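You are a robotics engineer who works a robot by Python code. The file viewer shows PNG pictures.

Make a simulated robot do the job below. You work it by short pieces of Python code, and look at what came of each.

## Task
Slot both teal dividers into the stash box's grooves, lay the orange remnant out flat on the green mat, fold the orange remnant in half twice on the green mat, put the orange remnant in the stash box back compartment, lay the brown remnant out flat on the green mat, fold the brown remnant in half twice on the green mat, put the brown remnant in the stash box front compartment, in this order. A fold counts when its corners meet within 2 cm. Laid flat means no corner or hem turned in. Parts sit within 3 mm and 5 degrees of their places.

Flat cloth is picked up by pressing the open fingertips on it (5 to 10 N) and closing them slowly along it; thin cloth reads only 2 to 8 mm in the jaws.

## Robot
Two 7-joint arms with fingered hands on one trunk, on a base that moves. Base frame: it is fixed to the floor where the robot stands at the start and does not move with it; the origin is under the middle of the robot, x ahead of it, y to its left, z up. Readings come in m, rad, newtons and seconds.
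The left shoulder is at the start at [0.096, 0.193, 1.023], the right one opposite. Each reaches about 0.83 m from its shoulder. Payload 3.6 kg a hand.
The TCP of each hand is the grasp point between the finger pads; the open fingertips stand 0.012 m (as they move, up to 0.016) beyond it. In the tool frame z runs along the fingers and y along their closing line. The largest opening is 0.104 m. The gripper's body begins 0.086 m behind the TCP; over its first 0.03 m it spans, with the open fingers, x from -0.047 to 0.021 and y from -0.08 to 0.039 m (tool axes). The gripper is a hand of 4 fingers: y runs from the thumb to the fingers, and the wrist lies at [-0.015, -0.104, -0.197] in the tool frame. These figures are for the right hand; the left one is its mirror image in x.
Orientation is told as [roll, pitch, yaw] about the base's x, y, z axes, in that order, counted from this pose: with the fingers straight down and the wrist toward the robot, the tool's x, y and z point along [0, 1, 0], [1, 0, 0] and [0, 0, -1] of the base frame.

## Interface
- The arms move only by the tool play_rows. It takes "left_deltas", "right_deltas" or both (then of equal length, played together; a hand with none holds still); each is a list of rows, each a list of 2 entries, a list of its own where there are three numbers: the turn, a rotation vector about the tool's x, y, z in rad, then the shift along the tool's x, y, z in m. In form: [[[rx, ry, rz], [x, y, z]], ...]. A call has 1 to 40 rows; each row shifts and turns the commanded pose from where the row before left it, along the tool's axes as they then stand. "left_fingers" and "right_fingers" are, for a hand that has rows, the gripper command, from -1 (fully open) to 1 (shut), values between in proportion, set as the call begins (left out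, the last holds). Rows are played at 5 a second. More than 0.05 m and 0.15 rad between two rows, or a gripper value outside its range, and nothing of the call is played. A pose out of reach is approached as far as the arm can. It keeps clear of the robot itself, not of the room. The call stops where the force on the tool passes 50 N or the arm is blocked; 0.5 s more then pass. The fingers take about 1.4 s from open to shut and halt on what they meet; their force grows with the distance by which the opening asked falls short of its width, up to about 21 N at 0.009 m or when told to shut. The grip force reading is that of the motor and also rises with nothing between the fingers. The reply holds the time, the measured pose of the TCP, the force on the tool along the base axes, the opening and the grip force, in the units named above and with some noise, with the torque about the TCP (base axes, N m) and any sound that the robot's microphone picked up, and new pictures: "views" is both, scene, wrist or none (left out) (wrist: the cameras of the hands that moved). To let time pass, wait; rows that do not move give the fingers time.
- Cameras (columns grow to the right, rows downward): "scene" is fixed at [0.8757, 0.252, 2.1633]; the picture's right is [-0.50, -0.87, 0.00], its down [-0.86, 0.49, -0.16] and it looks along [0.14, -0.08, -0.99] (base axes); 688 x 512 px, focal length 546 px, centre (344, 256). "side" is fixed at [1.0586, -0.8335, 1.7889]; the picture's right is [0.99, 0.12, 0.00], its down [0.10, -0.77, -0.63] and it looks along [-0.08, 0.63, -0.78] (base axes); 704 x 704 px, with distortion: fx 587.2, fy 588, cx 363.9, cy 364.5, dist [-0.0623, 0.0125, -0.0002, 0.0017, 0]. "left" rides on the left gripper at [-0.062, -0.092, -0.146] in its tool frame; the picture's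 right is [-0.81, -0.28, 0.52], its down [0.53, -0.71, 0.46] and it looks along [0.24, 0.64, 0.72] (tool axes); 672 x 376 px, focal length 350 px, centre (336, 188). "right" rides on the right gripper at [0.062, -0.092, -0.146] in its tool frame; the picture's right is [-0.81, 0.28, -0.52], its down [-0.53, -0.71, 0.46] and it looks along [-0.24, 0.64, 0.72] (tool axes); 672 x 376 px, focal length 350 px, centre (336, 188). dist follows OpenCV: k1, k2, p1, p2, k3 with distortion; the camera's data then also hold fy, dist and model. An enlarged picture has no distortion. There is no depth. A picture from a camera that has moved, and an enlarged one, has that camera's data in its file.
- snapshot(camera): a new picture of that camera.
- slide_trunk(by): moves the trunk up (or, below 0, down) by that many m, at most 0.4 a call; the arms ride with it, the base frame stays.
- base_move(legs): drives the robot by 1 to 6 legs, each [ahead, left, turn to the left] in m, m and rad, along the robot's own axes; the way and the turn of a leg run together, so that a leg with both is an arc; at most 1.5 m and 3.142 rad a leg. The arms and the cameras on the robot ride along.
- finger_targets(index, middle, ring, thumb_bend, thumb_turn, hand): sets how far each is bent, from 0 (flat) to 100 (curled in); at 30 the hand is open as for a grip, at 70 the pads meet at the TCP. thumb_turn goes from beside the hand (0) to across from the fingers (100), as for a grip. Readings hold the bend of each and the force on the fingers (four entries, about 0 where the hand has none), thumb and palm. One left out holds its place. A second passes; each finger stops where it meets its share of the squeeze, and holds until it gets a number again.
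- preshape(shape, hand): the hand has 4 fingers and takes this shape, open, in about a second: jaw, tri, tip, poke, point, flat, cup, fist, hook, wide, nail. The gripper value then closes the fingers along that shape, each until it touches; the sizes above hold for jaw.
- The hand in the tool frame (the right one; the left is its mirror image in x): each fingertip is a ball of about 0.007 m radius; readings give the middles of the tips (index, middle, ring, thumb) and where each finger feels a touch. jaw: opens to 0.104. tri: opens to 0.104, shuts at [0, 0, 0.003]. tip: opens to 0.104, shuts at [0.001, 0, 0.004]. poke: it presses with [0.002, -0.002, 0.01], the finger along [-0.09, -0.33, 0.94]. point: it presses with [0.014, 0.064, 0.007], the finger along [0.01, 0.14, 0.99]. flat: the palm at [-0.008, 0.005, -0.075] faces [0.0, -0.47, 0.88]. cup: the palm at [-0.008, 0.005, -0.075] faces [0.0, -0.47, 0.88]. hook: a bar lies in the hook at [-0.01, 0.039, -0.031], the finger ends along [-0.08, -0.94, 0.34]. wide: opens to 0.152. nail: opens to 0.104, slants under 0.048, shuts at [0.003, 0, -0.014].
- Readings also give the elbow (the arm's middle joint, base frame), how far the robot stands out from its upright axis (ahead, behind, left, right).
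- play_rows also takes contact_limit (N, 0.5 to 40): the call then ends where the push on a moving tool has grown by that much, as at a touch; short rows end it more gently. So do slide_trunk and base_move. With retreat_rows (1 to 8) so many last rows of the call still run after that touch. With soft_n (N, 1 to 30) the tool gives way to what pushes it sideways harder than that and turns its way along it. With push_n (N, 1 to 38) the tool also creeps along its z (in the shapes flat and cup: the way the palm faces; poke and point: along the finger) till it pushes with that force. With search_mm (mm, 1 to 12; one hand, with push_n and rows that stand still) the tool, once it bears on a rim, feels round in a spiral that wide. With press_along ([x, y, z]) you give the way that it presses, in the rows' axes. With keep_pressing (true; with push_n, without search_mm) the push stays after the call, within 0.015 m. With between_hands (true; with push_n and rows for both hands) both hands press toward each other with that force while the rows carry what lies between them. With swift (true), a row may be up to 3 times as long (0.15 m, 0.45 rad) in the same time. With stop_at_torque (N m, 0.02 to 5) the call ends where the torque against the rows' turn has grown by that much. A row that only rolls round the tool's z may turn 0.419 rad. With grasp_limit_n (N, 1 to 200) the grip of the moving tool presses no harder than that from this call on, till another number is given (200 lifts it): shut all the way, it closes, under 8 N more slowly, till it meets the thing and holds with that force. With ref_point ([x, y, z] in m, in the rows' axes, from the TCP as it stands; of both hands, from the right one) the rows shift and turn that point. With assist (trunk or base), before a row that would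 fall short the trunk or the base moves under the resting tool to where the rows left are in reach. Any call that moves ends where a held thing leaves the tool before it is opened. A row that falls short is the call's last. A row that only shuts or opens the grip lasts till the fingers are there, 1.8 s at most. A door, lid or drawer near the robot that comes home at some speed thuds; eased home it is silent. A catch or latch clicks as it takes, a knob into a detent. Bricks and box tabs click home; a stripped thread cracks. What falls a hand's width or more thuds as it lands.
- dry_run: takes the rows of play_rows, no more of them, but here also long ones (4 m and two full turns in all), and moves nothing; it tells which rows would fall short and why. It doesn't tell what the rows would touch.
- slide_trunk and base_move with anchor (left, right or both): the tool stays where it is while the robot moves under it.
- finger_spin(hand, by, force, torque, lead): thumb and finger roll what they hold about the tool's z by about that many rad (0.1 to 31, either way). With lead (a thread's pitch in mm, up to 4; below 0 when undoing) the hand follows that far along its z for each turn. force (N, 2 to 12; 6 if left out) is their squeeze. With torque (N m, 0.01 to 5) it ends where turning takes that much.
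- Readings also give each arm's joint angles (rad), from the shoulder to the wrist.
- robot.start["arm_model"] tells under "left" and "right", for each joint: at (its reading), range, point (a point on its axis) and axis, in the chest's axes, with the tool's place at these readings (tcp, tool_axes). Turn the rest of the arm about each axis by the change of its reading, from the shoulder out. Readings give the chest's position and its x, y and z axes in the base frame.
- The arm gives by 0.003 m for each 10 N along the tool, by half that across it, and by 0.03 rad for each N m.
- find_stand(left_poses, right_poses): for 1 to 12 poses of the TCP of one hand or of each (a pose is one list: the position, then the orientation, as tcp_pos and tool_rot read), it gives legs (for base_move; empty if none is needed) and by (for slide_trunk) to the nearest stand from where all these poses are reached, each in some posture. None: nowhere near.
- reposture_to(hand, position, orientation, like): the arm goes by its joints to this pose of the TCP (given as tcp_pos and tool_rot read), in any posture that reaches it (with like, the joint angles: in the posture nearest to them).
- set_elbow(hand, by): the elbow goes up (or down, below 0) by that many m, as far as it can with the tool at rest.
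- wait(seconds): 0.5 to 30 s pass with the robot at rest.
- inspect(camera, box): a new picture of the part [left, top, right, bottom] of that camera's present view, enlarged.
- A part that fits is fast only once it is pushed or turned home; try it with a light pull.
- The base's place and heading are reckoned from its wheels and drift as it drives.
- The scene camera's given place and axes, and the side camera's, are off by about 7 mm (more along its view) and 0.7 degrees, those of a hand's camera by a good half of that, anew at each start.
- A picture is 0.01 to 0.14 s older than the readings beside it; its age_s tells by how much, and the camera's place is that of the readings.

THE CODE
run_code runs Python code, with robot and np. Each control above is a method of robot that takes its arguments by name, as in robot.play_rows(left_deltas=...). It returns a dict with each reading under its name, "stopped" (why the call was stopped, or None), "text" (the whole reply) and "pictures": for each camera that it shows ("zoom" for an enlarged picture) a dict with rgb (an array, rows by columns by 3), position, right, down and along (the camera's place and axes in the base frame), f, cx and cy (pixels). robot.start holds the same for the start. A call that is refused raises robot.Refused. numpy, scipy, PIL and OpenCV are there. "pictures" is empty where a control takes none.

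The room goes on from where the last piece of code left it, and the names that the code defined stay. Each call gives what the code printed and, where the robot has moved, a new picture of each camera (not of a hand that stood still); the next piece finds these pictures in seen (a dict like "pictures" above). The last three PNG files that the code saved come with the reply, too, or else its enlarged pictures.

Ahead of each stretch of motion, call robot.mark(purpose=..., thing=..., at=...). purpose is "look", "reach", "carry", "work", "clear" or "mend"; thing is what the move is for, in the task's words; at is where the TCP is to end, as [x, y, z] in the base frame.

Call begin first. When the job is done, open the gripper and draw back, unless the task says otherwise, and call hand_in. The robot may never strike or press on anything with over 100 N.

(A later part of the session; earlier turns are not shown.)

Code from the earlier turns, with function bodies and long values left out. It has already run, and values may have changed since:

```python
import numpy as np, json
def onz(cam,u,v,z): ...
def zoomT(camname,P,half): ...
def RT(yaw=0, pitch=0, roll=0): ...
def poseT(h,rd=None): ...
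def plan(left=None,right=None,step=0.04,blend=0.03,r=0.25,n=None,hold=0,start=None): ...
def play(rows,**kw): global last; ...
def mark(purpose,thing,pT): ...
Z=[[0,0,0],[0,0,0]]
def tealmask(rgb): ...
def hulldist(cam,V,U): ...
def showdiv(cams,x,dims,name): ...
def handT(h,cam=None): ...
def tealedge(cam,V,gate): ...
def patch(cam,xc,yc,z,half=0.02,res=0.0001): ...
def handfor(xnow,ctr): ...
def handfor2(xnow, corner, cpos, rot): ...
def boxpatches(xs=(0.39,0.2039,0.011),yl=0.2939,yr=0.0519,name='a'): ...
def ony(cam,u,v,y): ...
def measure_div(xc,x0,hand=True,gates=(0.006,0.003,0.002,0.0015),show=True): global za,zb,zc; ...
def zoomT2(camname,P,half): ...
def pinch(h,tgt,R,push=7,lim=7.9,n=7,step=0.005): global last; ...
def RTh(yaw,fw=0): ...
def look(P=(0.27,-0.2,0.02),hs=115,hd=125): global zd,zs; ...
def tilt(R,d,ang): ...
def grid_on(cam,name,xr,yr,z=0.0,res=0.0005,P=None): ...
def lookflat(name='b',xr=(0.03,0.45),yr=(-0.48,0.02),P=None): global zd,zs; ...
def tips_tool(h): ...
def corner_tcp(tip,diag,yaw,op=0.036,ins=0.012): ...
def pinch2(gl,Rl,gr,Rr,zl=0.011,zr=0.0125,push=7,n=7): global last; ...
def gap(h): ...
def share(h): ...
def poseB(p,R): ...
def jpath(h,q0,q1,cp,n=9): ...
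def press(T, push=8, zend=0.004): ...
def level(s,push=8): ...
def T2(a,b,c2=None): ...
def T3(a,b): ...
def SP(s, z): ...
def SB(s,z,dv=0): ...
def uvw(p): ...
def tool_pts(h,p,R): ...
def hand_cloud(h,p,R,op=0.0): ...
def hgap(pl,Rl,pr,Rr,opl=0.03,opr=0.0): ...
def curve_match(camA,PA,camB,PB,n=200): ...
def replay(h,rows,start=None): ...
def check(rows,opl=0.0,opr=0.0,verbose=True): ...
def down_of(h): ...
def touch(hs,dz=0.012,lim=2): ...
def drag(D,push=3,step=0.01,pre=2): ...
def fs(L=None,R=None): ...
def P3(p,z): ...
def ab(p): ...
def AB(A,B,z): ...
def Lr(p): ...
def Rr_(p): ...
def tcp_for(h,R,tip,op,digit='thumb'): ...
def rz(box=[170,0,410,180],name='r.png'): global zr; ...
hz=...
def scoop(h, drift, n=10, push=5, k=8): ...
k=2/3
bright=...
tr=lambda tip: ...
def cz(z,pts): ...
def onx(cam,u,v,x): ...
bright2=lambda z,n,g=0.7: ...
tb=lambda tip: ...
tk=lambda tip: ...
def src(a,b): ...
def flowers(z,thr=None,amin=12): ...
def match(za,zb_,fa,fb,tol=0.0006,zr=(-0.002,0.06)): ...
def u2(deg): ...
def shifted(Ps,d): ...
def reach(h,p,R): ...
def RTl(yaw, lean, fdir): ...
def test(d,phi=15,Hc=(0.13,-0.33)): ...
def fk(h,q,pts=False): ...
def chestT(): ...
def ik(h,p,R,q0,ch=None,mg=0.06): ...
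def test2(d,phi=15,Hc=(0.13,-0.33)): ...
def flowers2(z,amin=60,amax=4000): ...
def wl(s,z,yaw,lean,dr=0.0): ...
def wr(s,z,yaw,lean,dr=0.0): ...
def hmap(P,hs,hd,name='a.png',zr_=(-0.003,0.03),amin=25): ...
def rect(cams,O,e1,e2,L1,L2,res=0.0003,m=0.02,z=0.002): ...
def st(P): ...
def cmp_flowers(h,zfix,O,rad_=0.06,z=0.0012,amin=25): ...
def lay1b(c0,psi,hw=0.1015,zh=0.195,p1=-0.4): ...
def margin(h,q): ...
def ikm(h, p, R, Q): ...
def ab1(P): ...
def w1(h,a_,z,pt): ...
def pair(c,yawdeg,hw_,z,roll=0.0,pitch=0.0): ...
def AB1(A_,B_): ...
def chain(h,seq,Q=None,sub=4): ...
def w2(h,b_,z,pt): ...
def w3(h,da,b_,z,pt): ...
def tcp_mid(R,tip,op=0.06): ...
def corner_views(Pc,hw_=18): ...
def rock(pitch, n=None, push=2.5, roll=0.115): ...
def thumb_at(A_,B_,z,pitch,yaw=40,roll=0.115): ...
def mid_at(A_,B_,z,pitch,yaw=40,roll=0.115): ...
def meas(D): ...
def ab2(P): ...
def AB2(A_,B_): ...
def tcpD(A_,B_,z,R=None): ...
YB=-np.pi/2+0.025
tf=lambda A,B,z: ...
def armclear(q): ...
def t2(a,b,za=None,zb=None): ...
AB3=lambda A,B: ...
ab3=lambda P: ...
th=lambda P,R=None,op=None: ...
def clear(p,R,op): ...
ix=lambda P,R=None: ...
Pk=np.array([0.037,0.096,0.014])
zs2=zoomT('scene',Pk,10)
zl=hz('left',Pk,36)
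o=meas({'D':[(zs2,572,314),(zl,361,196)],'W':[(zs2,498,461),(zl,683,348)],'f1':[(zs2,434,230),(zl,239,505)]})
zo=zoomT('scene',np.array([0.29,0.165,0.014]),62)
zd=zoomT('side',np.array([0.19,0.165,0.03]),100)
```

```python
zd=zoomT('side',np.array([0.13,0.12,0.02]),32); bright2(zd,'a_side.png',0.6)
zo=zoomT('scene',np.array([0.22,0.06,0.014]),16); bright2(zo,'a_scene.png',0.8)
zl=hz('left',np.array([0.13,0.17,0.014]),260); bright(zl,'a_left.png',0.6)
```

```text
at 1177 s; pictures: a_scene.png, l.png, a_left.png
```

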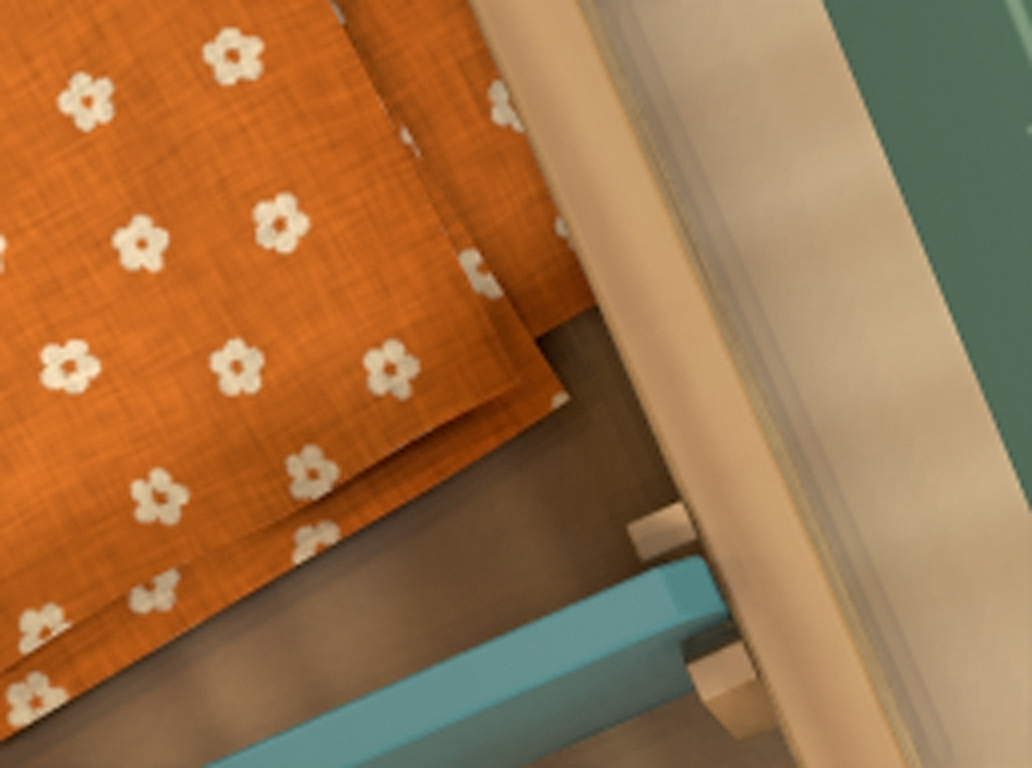

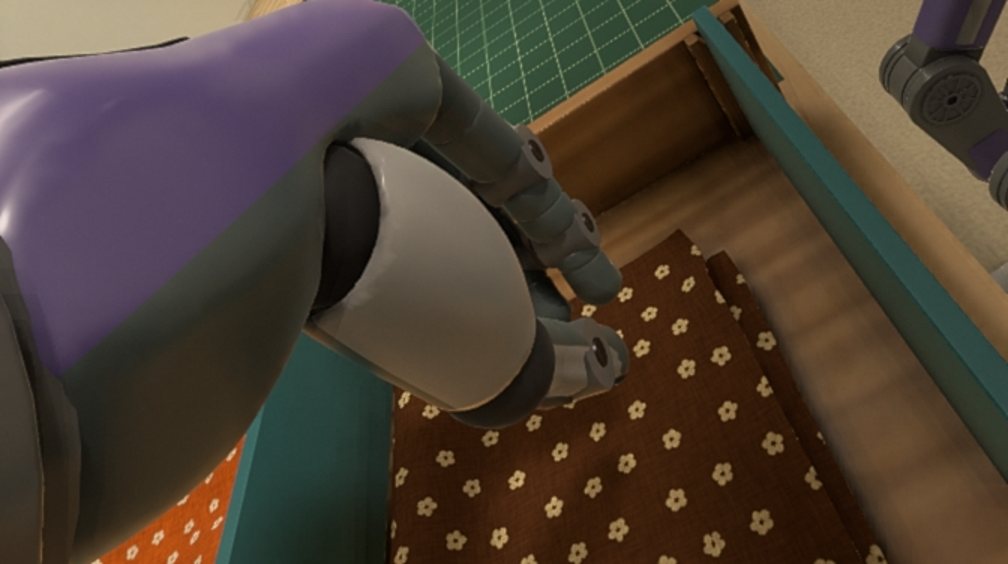

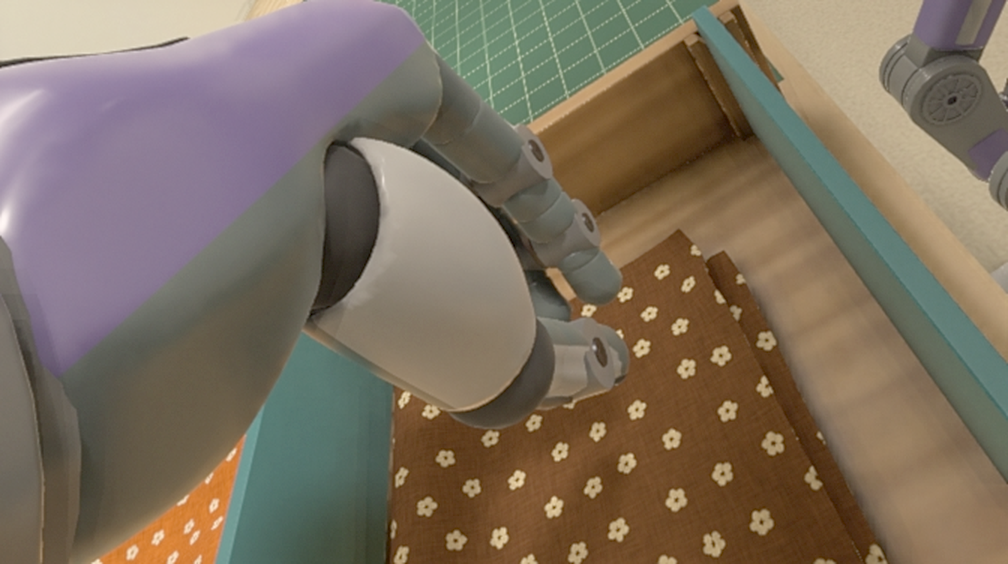

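```python
bright2(zd,'a_side.png',0.6)
print(np.round(onz(zo,520/1.5,383/1.5,0.013),4),np.round(onz(zo,569/1.5,400/1.5,0.011),4),np.round(onz(zo,597/1.5,303/1.5,0.009),4))
```

```text
[0.2228 0.0607 0.013 ] [0.2196 0.0568 0.011 ] [0.2279 0.0507 0.009 ]
at 1177 s; pictures: a_side.png
```

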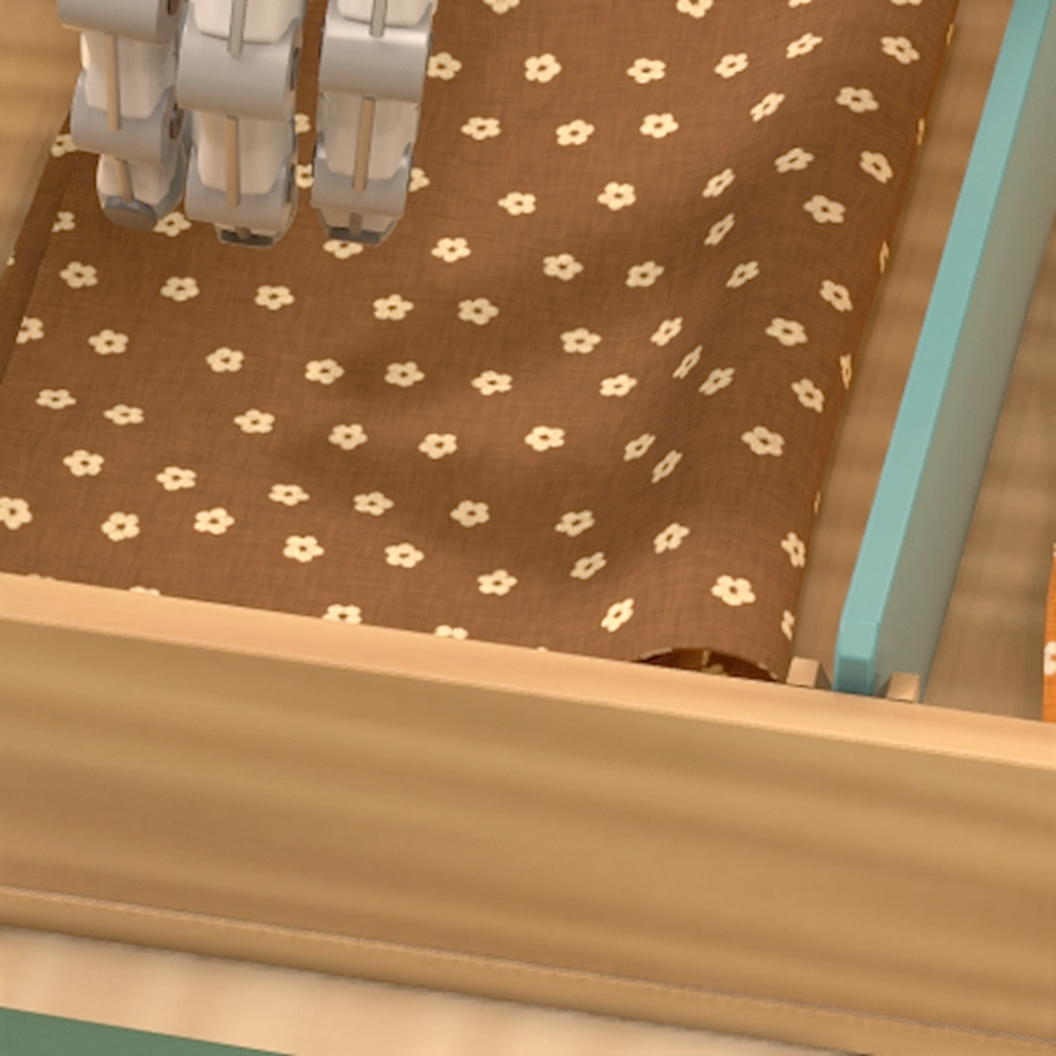

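```python
p0,R0=poseT('left')
Rh=RT(YB+0.25,0.12,0); ph=np.array([0.175,0.110,0.170])
rows=plan(left=[(p0+[0.005,0,0.06],R0),(ph,Rh)],step=0.03,blend=0.03)
rows['right_deltas']=[Z]*len(rows['left_deltas'])
if check(rows,0.1,0.1):
    mark('clear','brown remnant',ph)
    play(rows,left_fingers=-1,right_fingers=-1)
Pk=np.array([0.225,0.055,0.012])
zl=hz('left',Pk,60); bright(zl,'a_left.png',0.7)
```

```text
rows 8 min gap 0.531 at 7 dist [0.649 0.706] | every row is in reach
left T [0.1759 0.1096 0.1713] rpy [-0.001 -0.117 -1.292] F [ 0.5 -0.  -0.2] M [-0.01, 0.02, -0.01] open 0.1001 grip 0.1 ff [0.1, 0.1, 0.0, 0.0, 0.0, 0.0] elbow [-0.13  0.27  0.37] q [ 1.59  1.32 -1.25  1.57  2.18 -1.19 -1.22]
right T [ 0.1688 -0.538   0.1985] rpy [ 0.005 -0.002  0.176] F [ 0.1 -0.3  0. ] M [0.01, 0.01, 0.01] open 0.0974 grip 0.0 ff [0.1, 0.0, 0.0, 0.0, 0.0, 0.0] elbow [-0.18 -0.72  0.4 ] q [ 2.12  1.51 -1.75  2.14  1.24 -0.96  0.56]
  > left joints allow a turn about the tool's z of: [2.094, -3.665]
  > right joints allow a turn about the tool's z of: [2.443, -3.316]
  > stops so far: 2, the hardest at 63 N
at 1180 s; pictures: scene, right, left, side, l.png, a_left.png
```

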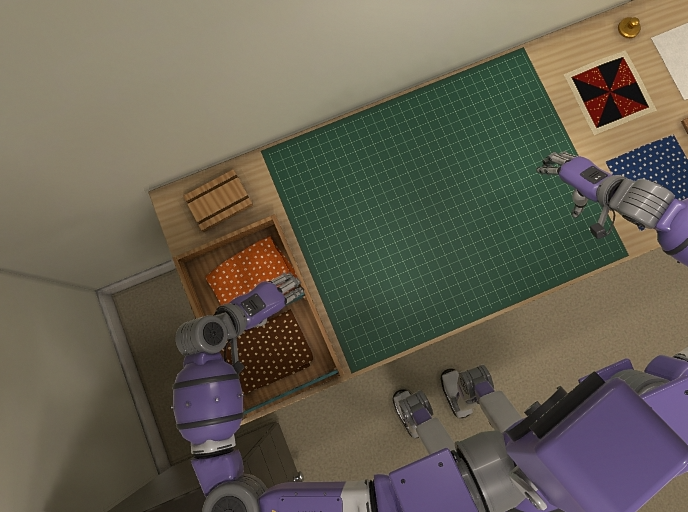

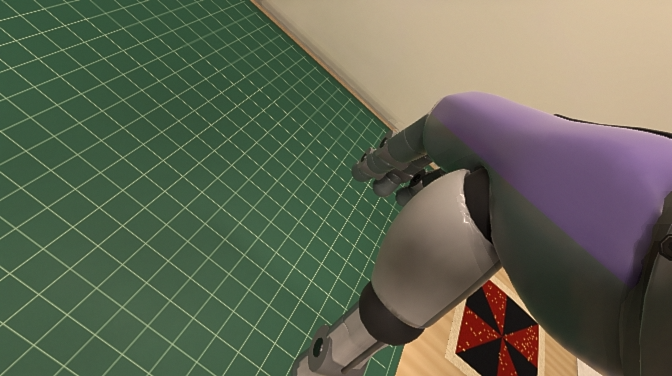

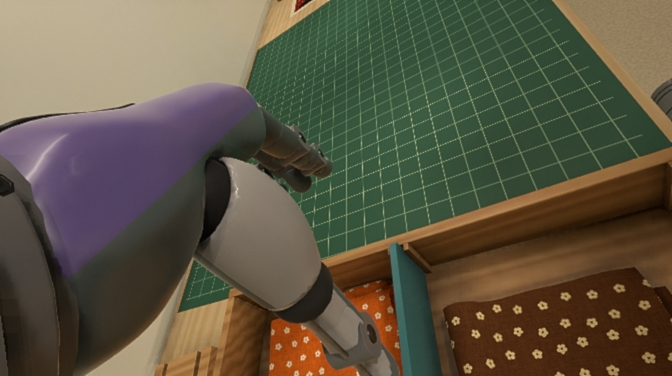

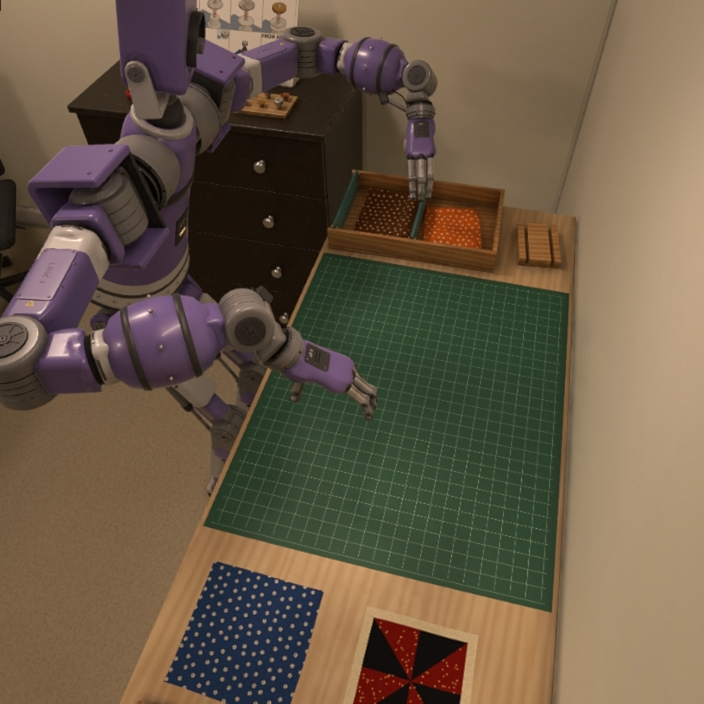

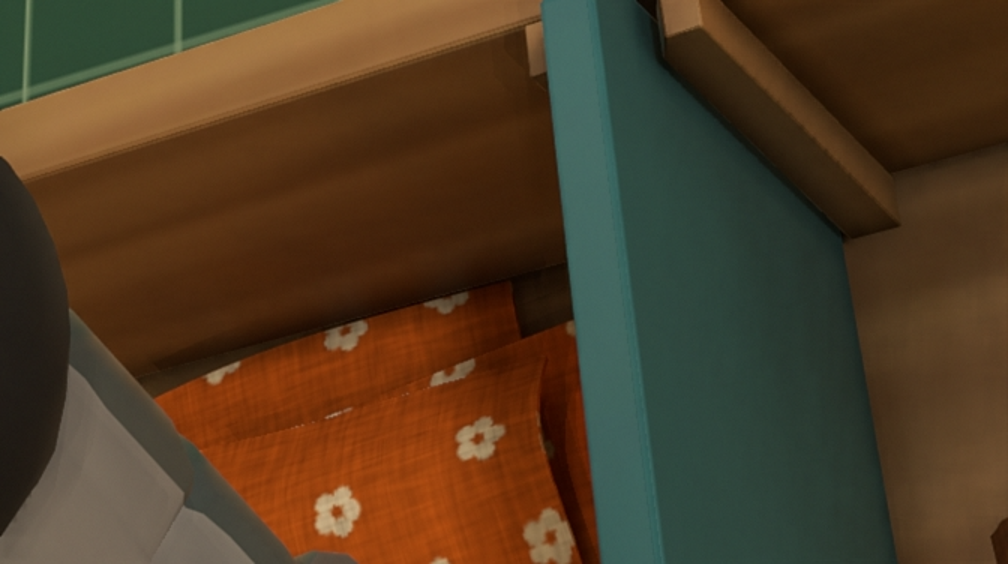

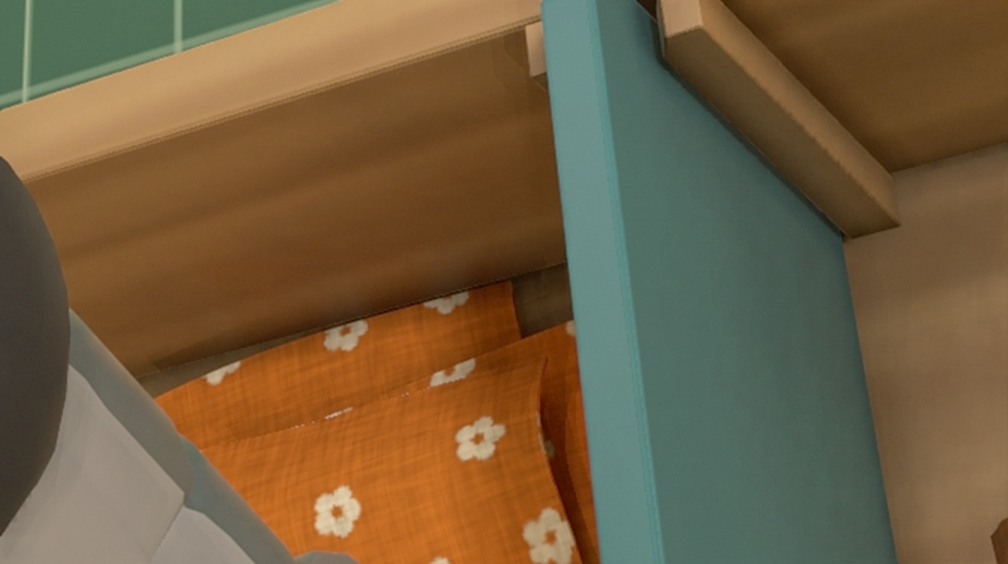

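```python
oo=meas({'top':[(zo,520,383),(zl,547,355)],'sec':[(zo,569,400),(zl,578,319)]})
th3=onz(zl,511*k,282*k,oo['sec'][2]-0.002)
print({n_:np.round(v,4) for n_,v in oo.items()},np.round(th3,4),[round(float(np.linalg.norm(th3-v)),4) for v in oo.values()])
```

```text
top [-0.0962  0.1902  0.0044] [0.0001, 0.0001]
sec [-0.0954  0.185   0.003 ] [0.0003, 0.0003]
{'sec-top': 0.0055}
{'top': array([0.2238, 0.061 , 0.0044]), 'sec': array([0.2204, 0.057 , 0.003 ])} [0.2292 0.0494 0.001 ] [0.0132, 0.0118]
at 1180 s; pictures: none, as the robot has not moved
```

```python
Rh=RT(-0.7,0.05,0); ph=np.array([0.14,-0.09,0.20])
rows=plan(left=[(ph,Rh)],step=0.035)
if check(rows,0.1,0.1):
    mark('clear','stash box',ph)
    play(rows)
zb=zoomT('scene',np.array([0.18,0.165,0.02]),115); bright2(zb,'a_scene.png',0.8)
zd=zoomT('side',np.array([0.19,0.165,0.03]),100); bright2(zd,'a_side.png',0.8)
zs2=zoomT('scene',np.array([0.037,0.096,0.014]),10); bright2(zs2,'a_corner.png',0.7)
```

```text
rows 7 min gap 0.35 at 6 dist [0.449 0.633] | every row is in reach
left T [ 0.1382 -0.0887  0.1994] rpy [ 0.002 -0.06  -0.698] F [ 0.   0.  -0.4] M [0.03, 0.03, -0.02] open 0.1001 grip 0.0 ff [0.1, 0.0, 0.0, 0.0, 0.0, 0.1] elbow [-0.08  0.25  0.37] q [ 1.7   1.14 -1.32  2.33  1.15 -1.03  0.55]
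  > left joints allow a turn about the tool's z of: [3.665, -2.094]
  > stops so far: 2, the hardest at 63 N
at 1187 s; pictures: scene, left, side, a_scene.png, a_side.png, a_corner.png
```

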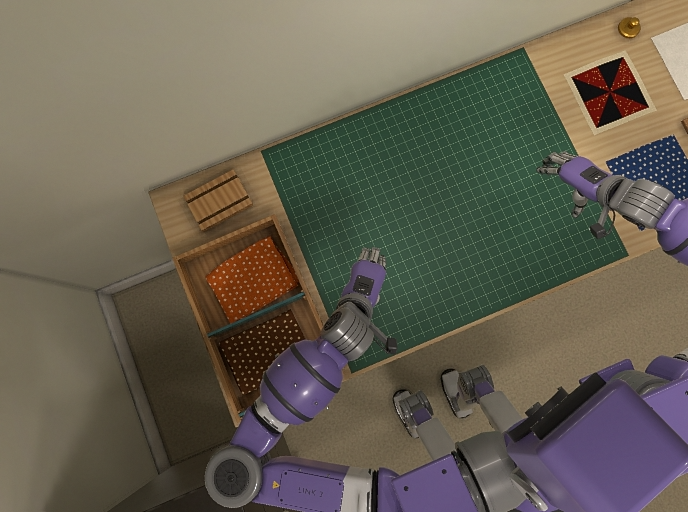

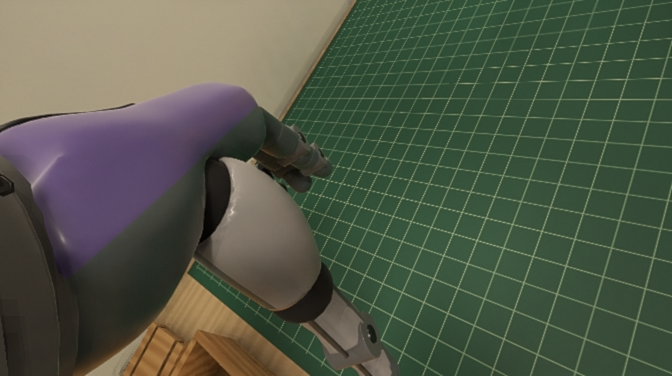

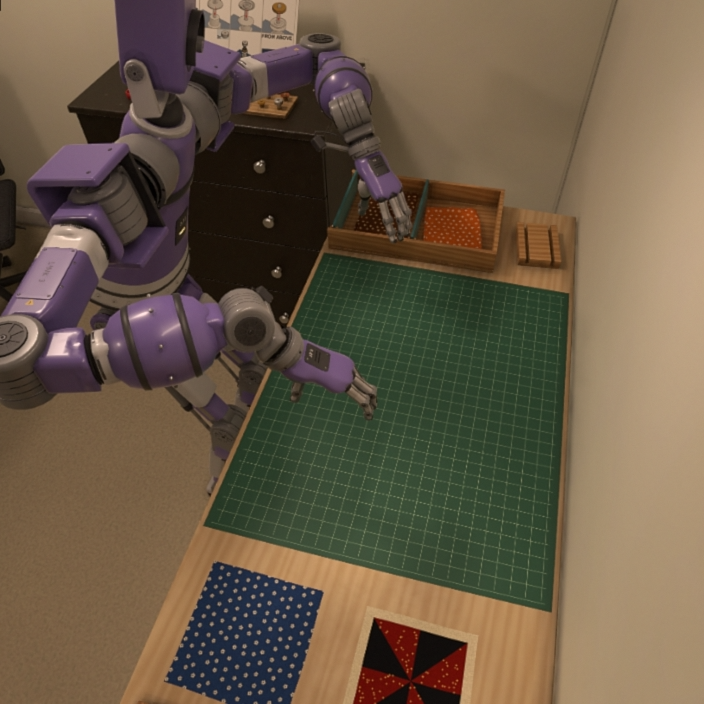

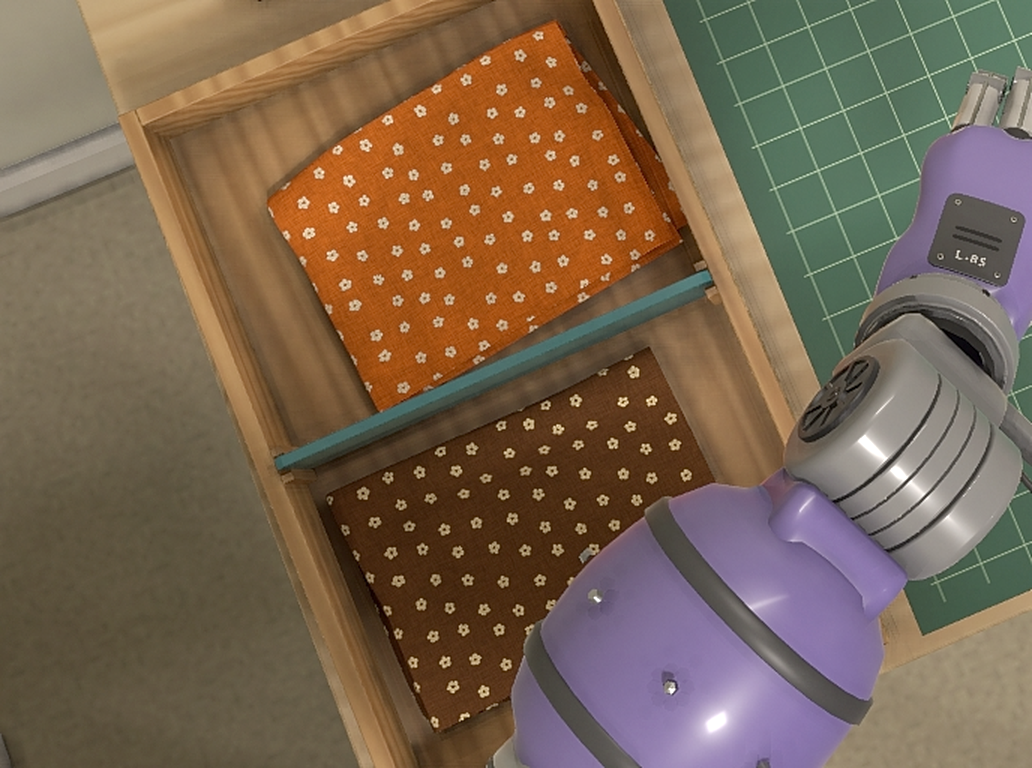

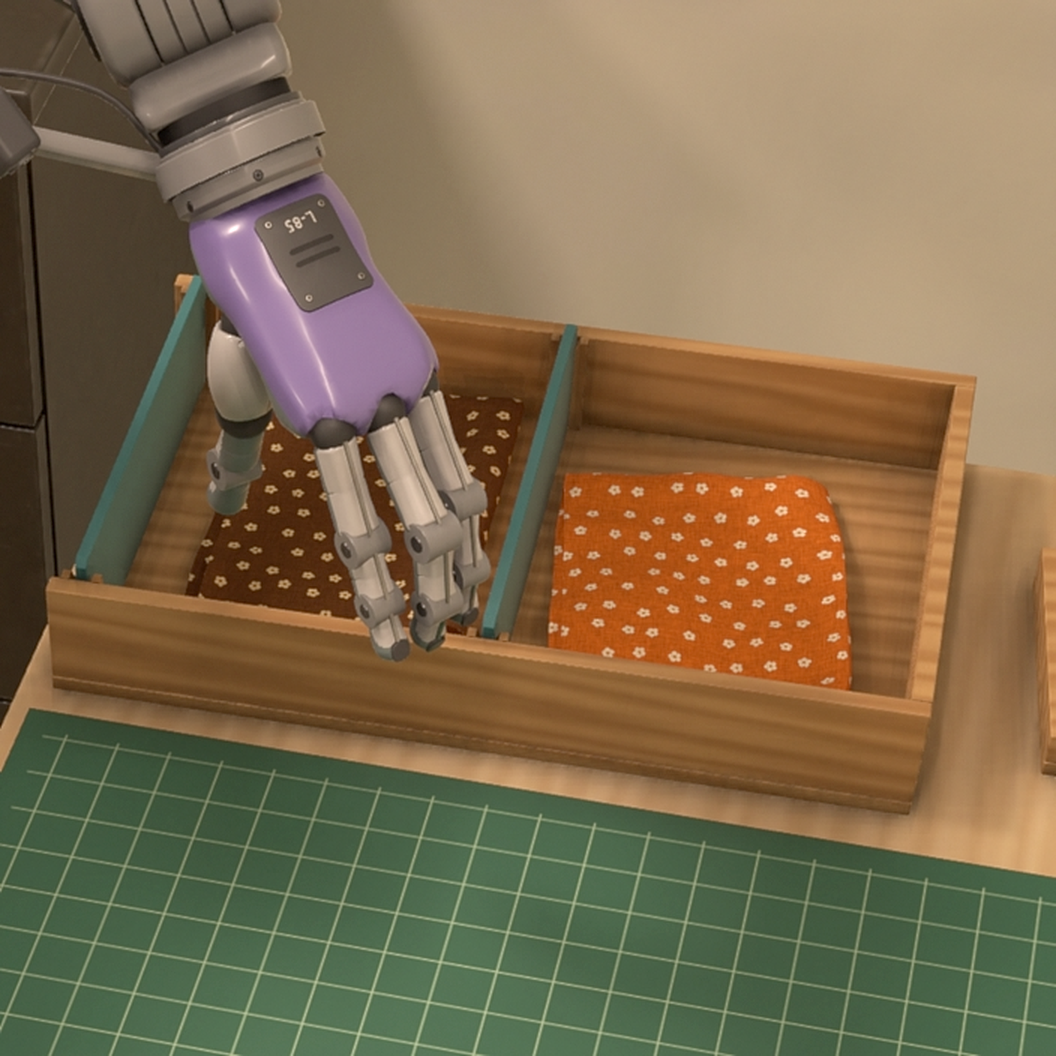

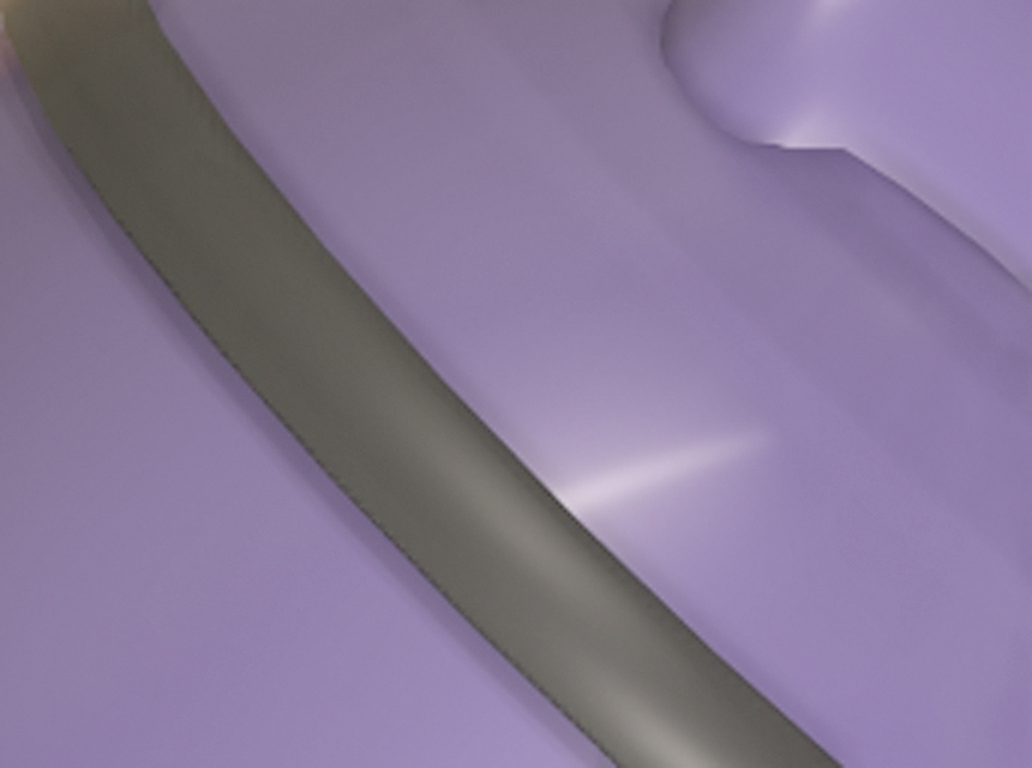

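Request:
hand_in()

```text
Handed in.
```

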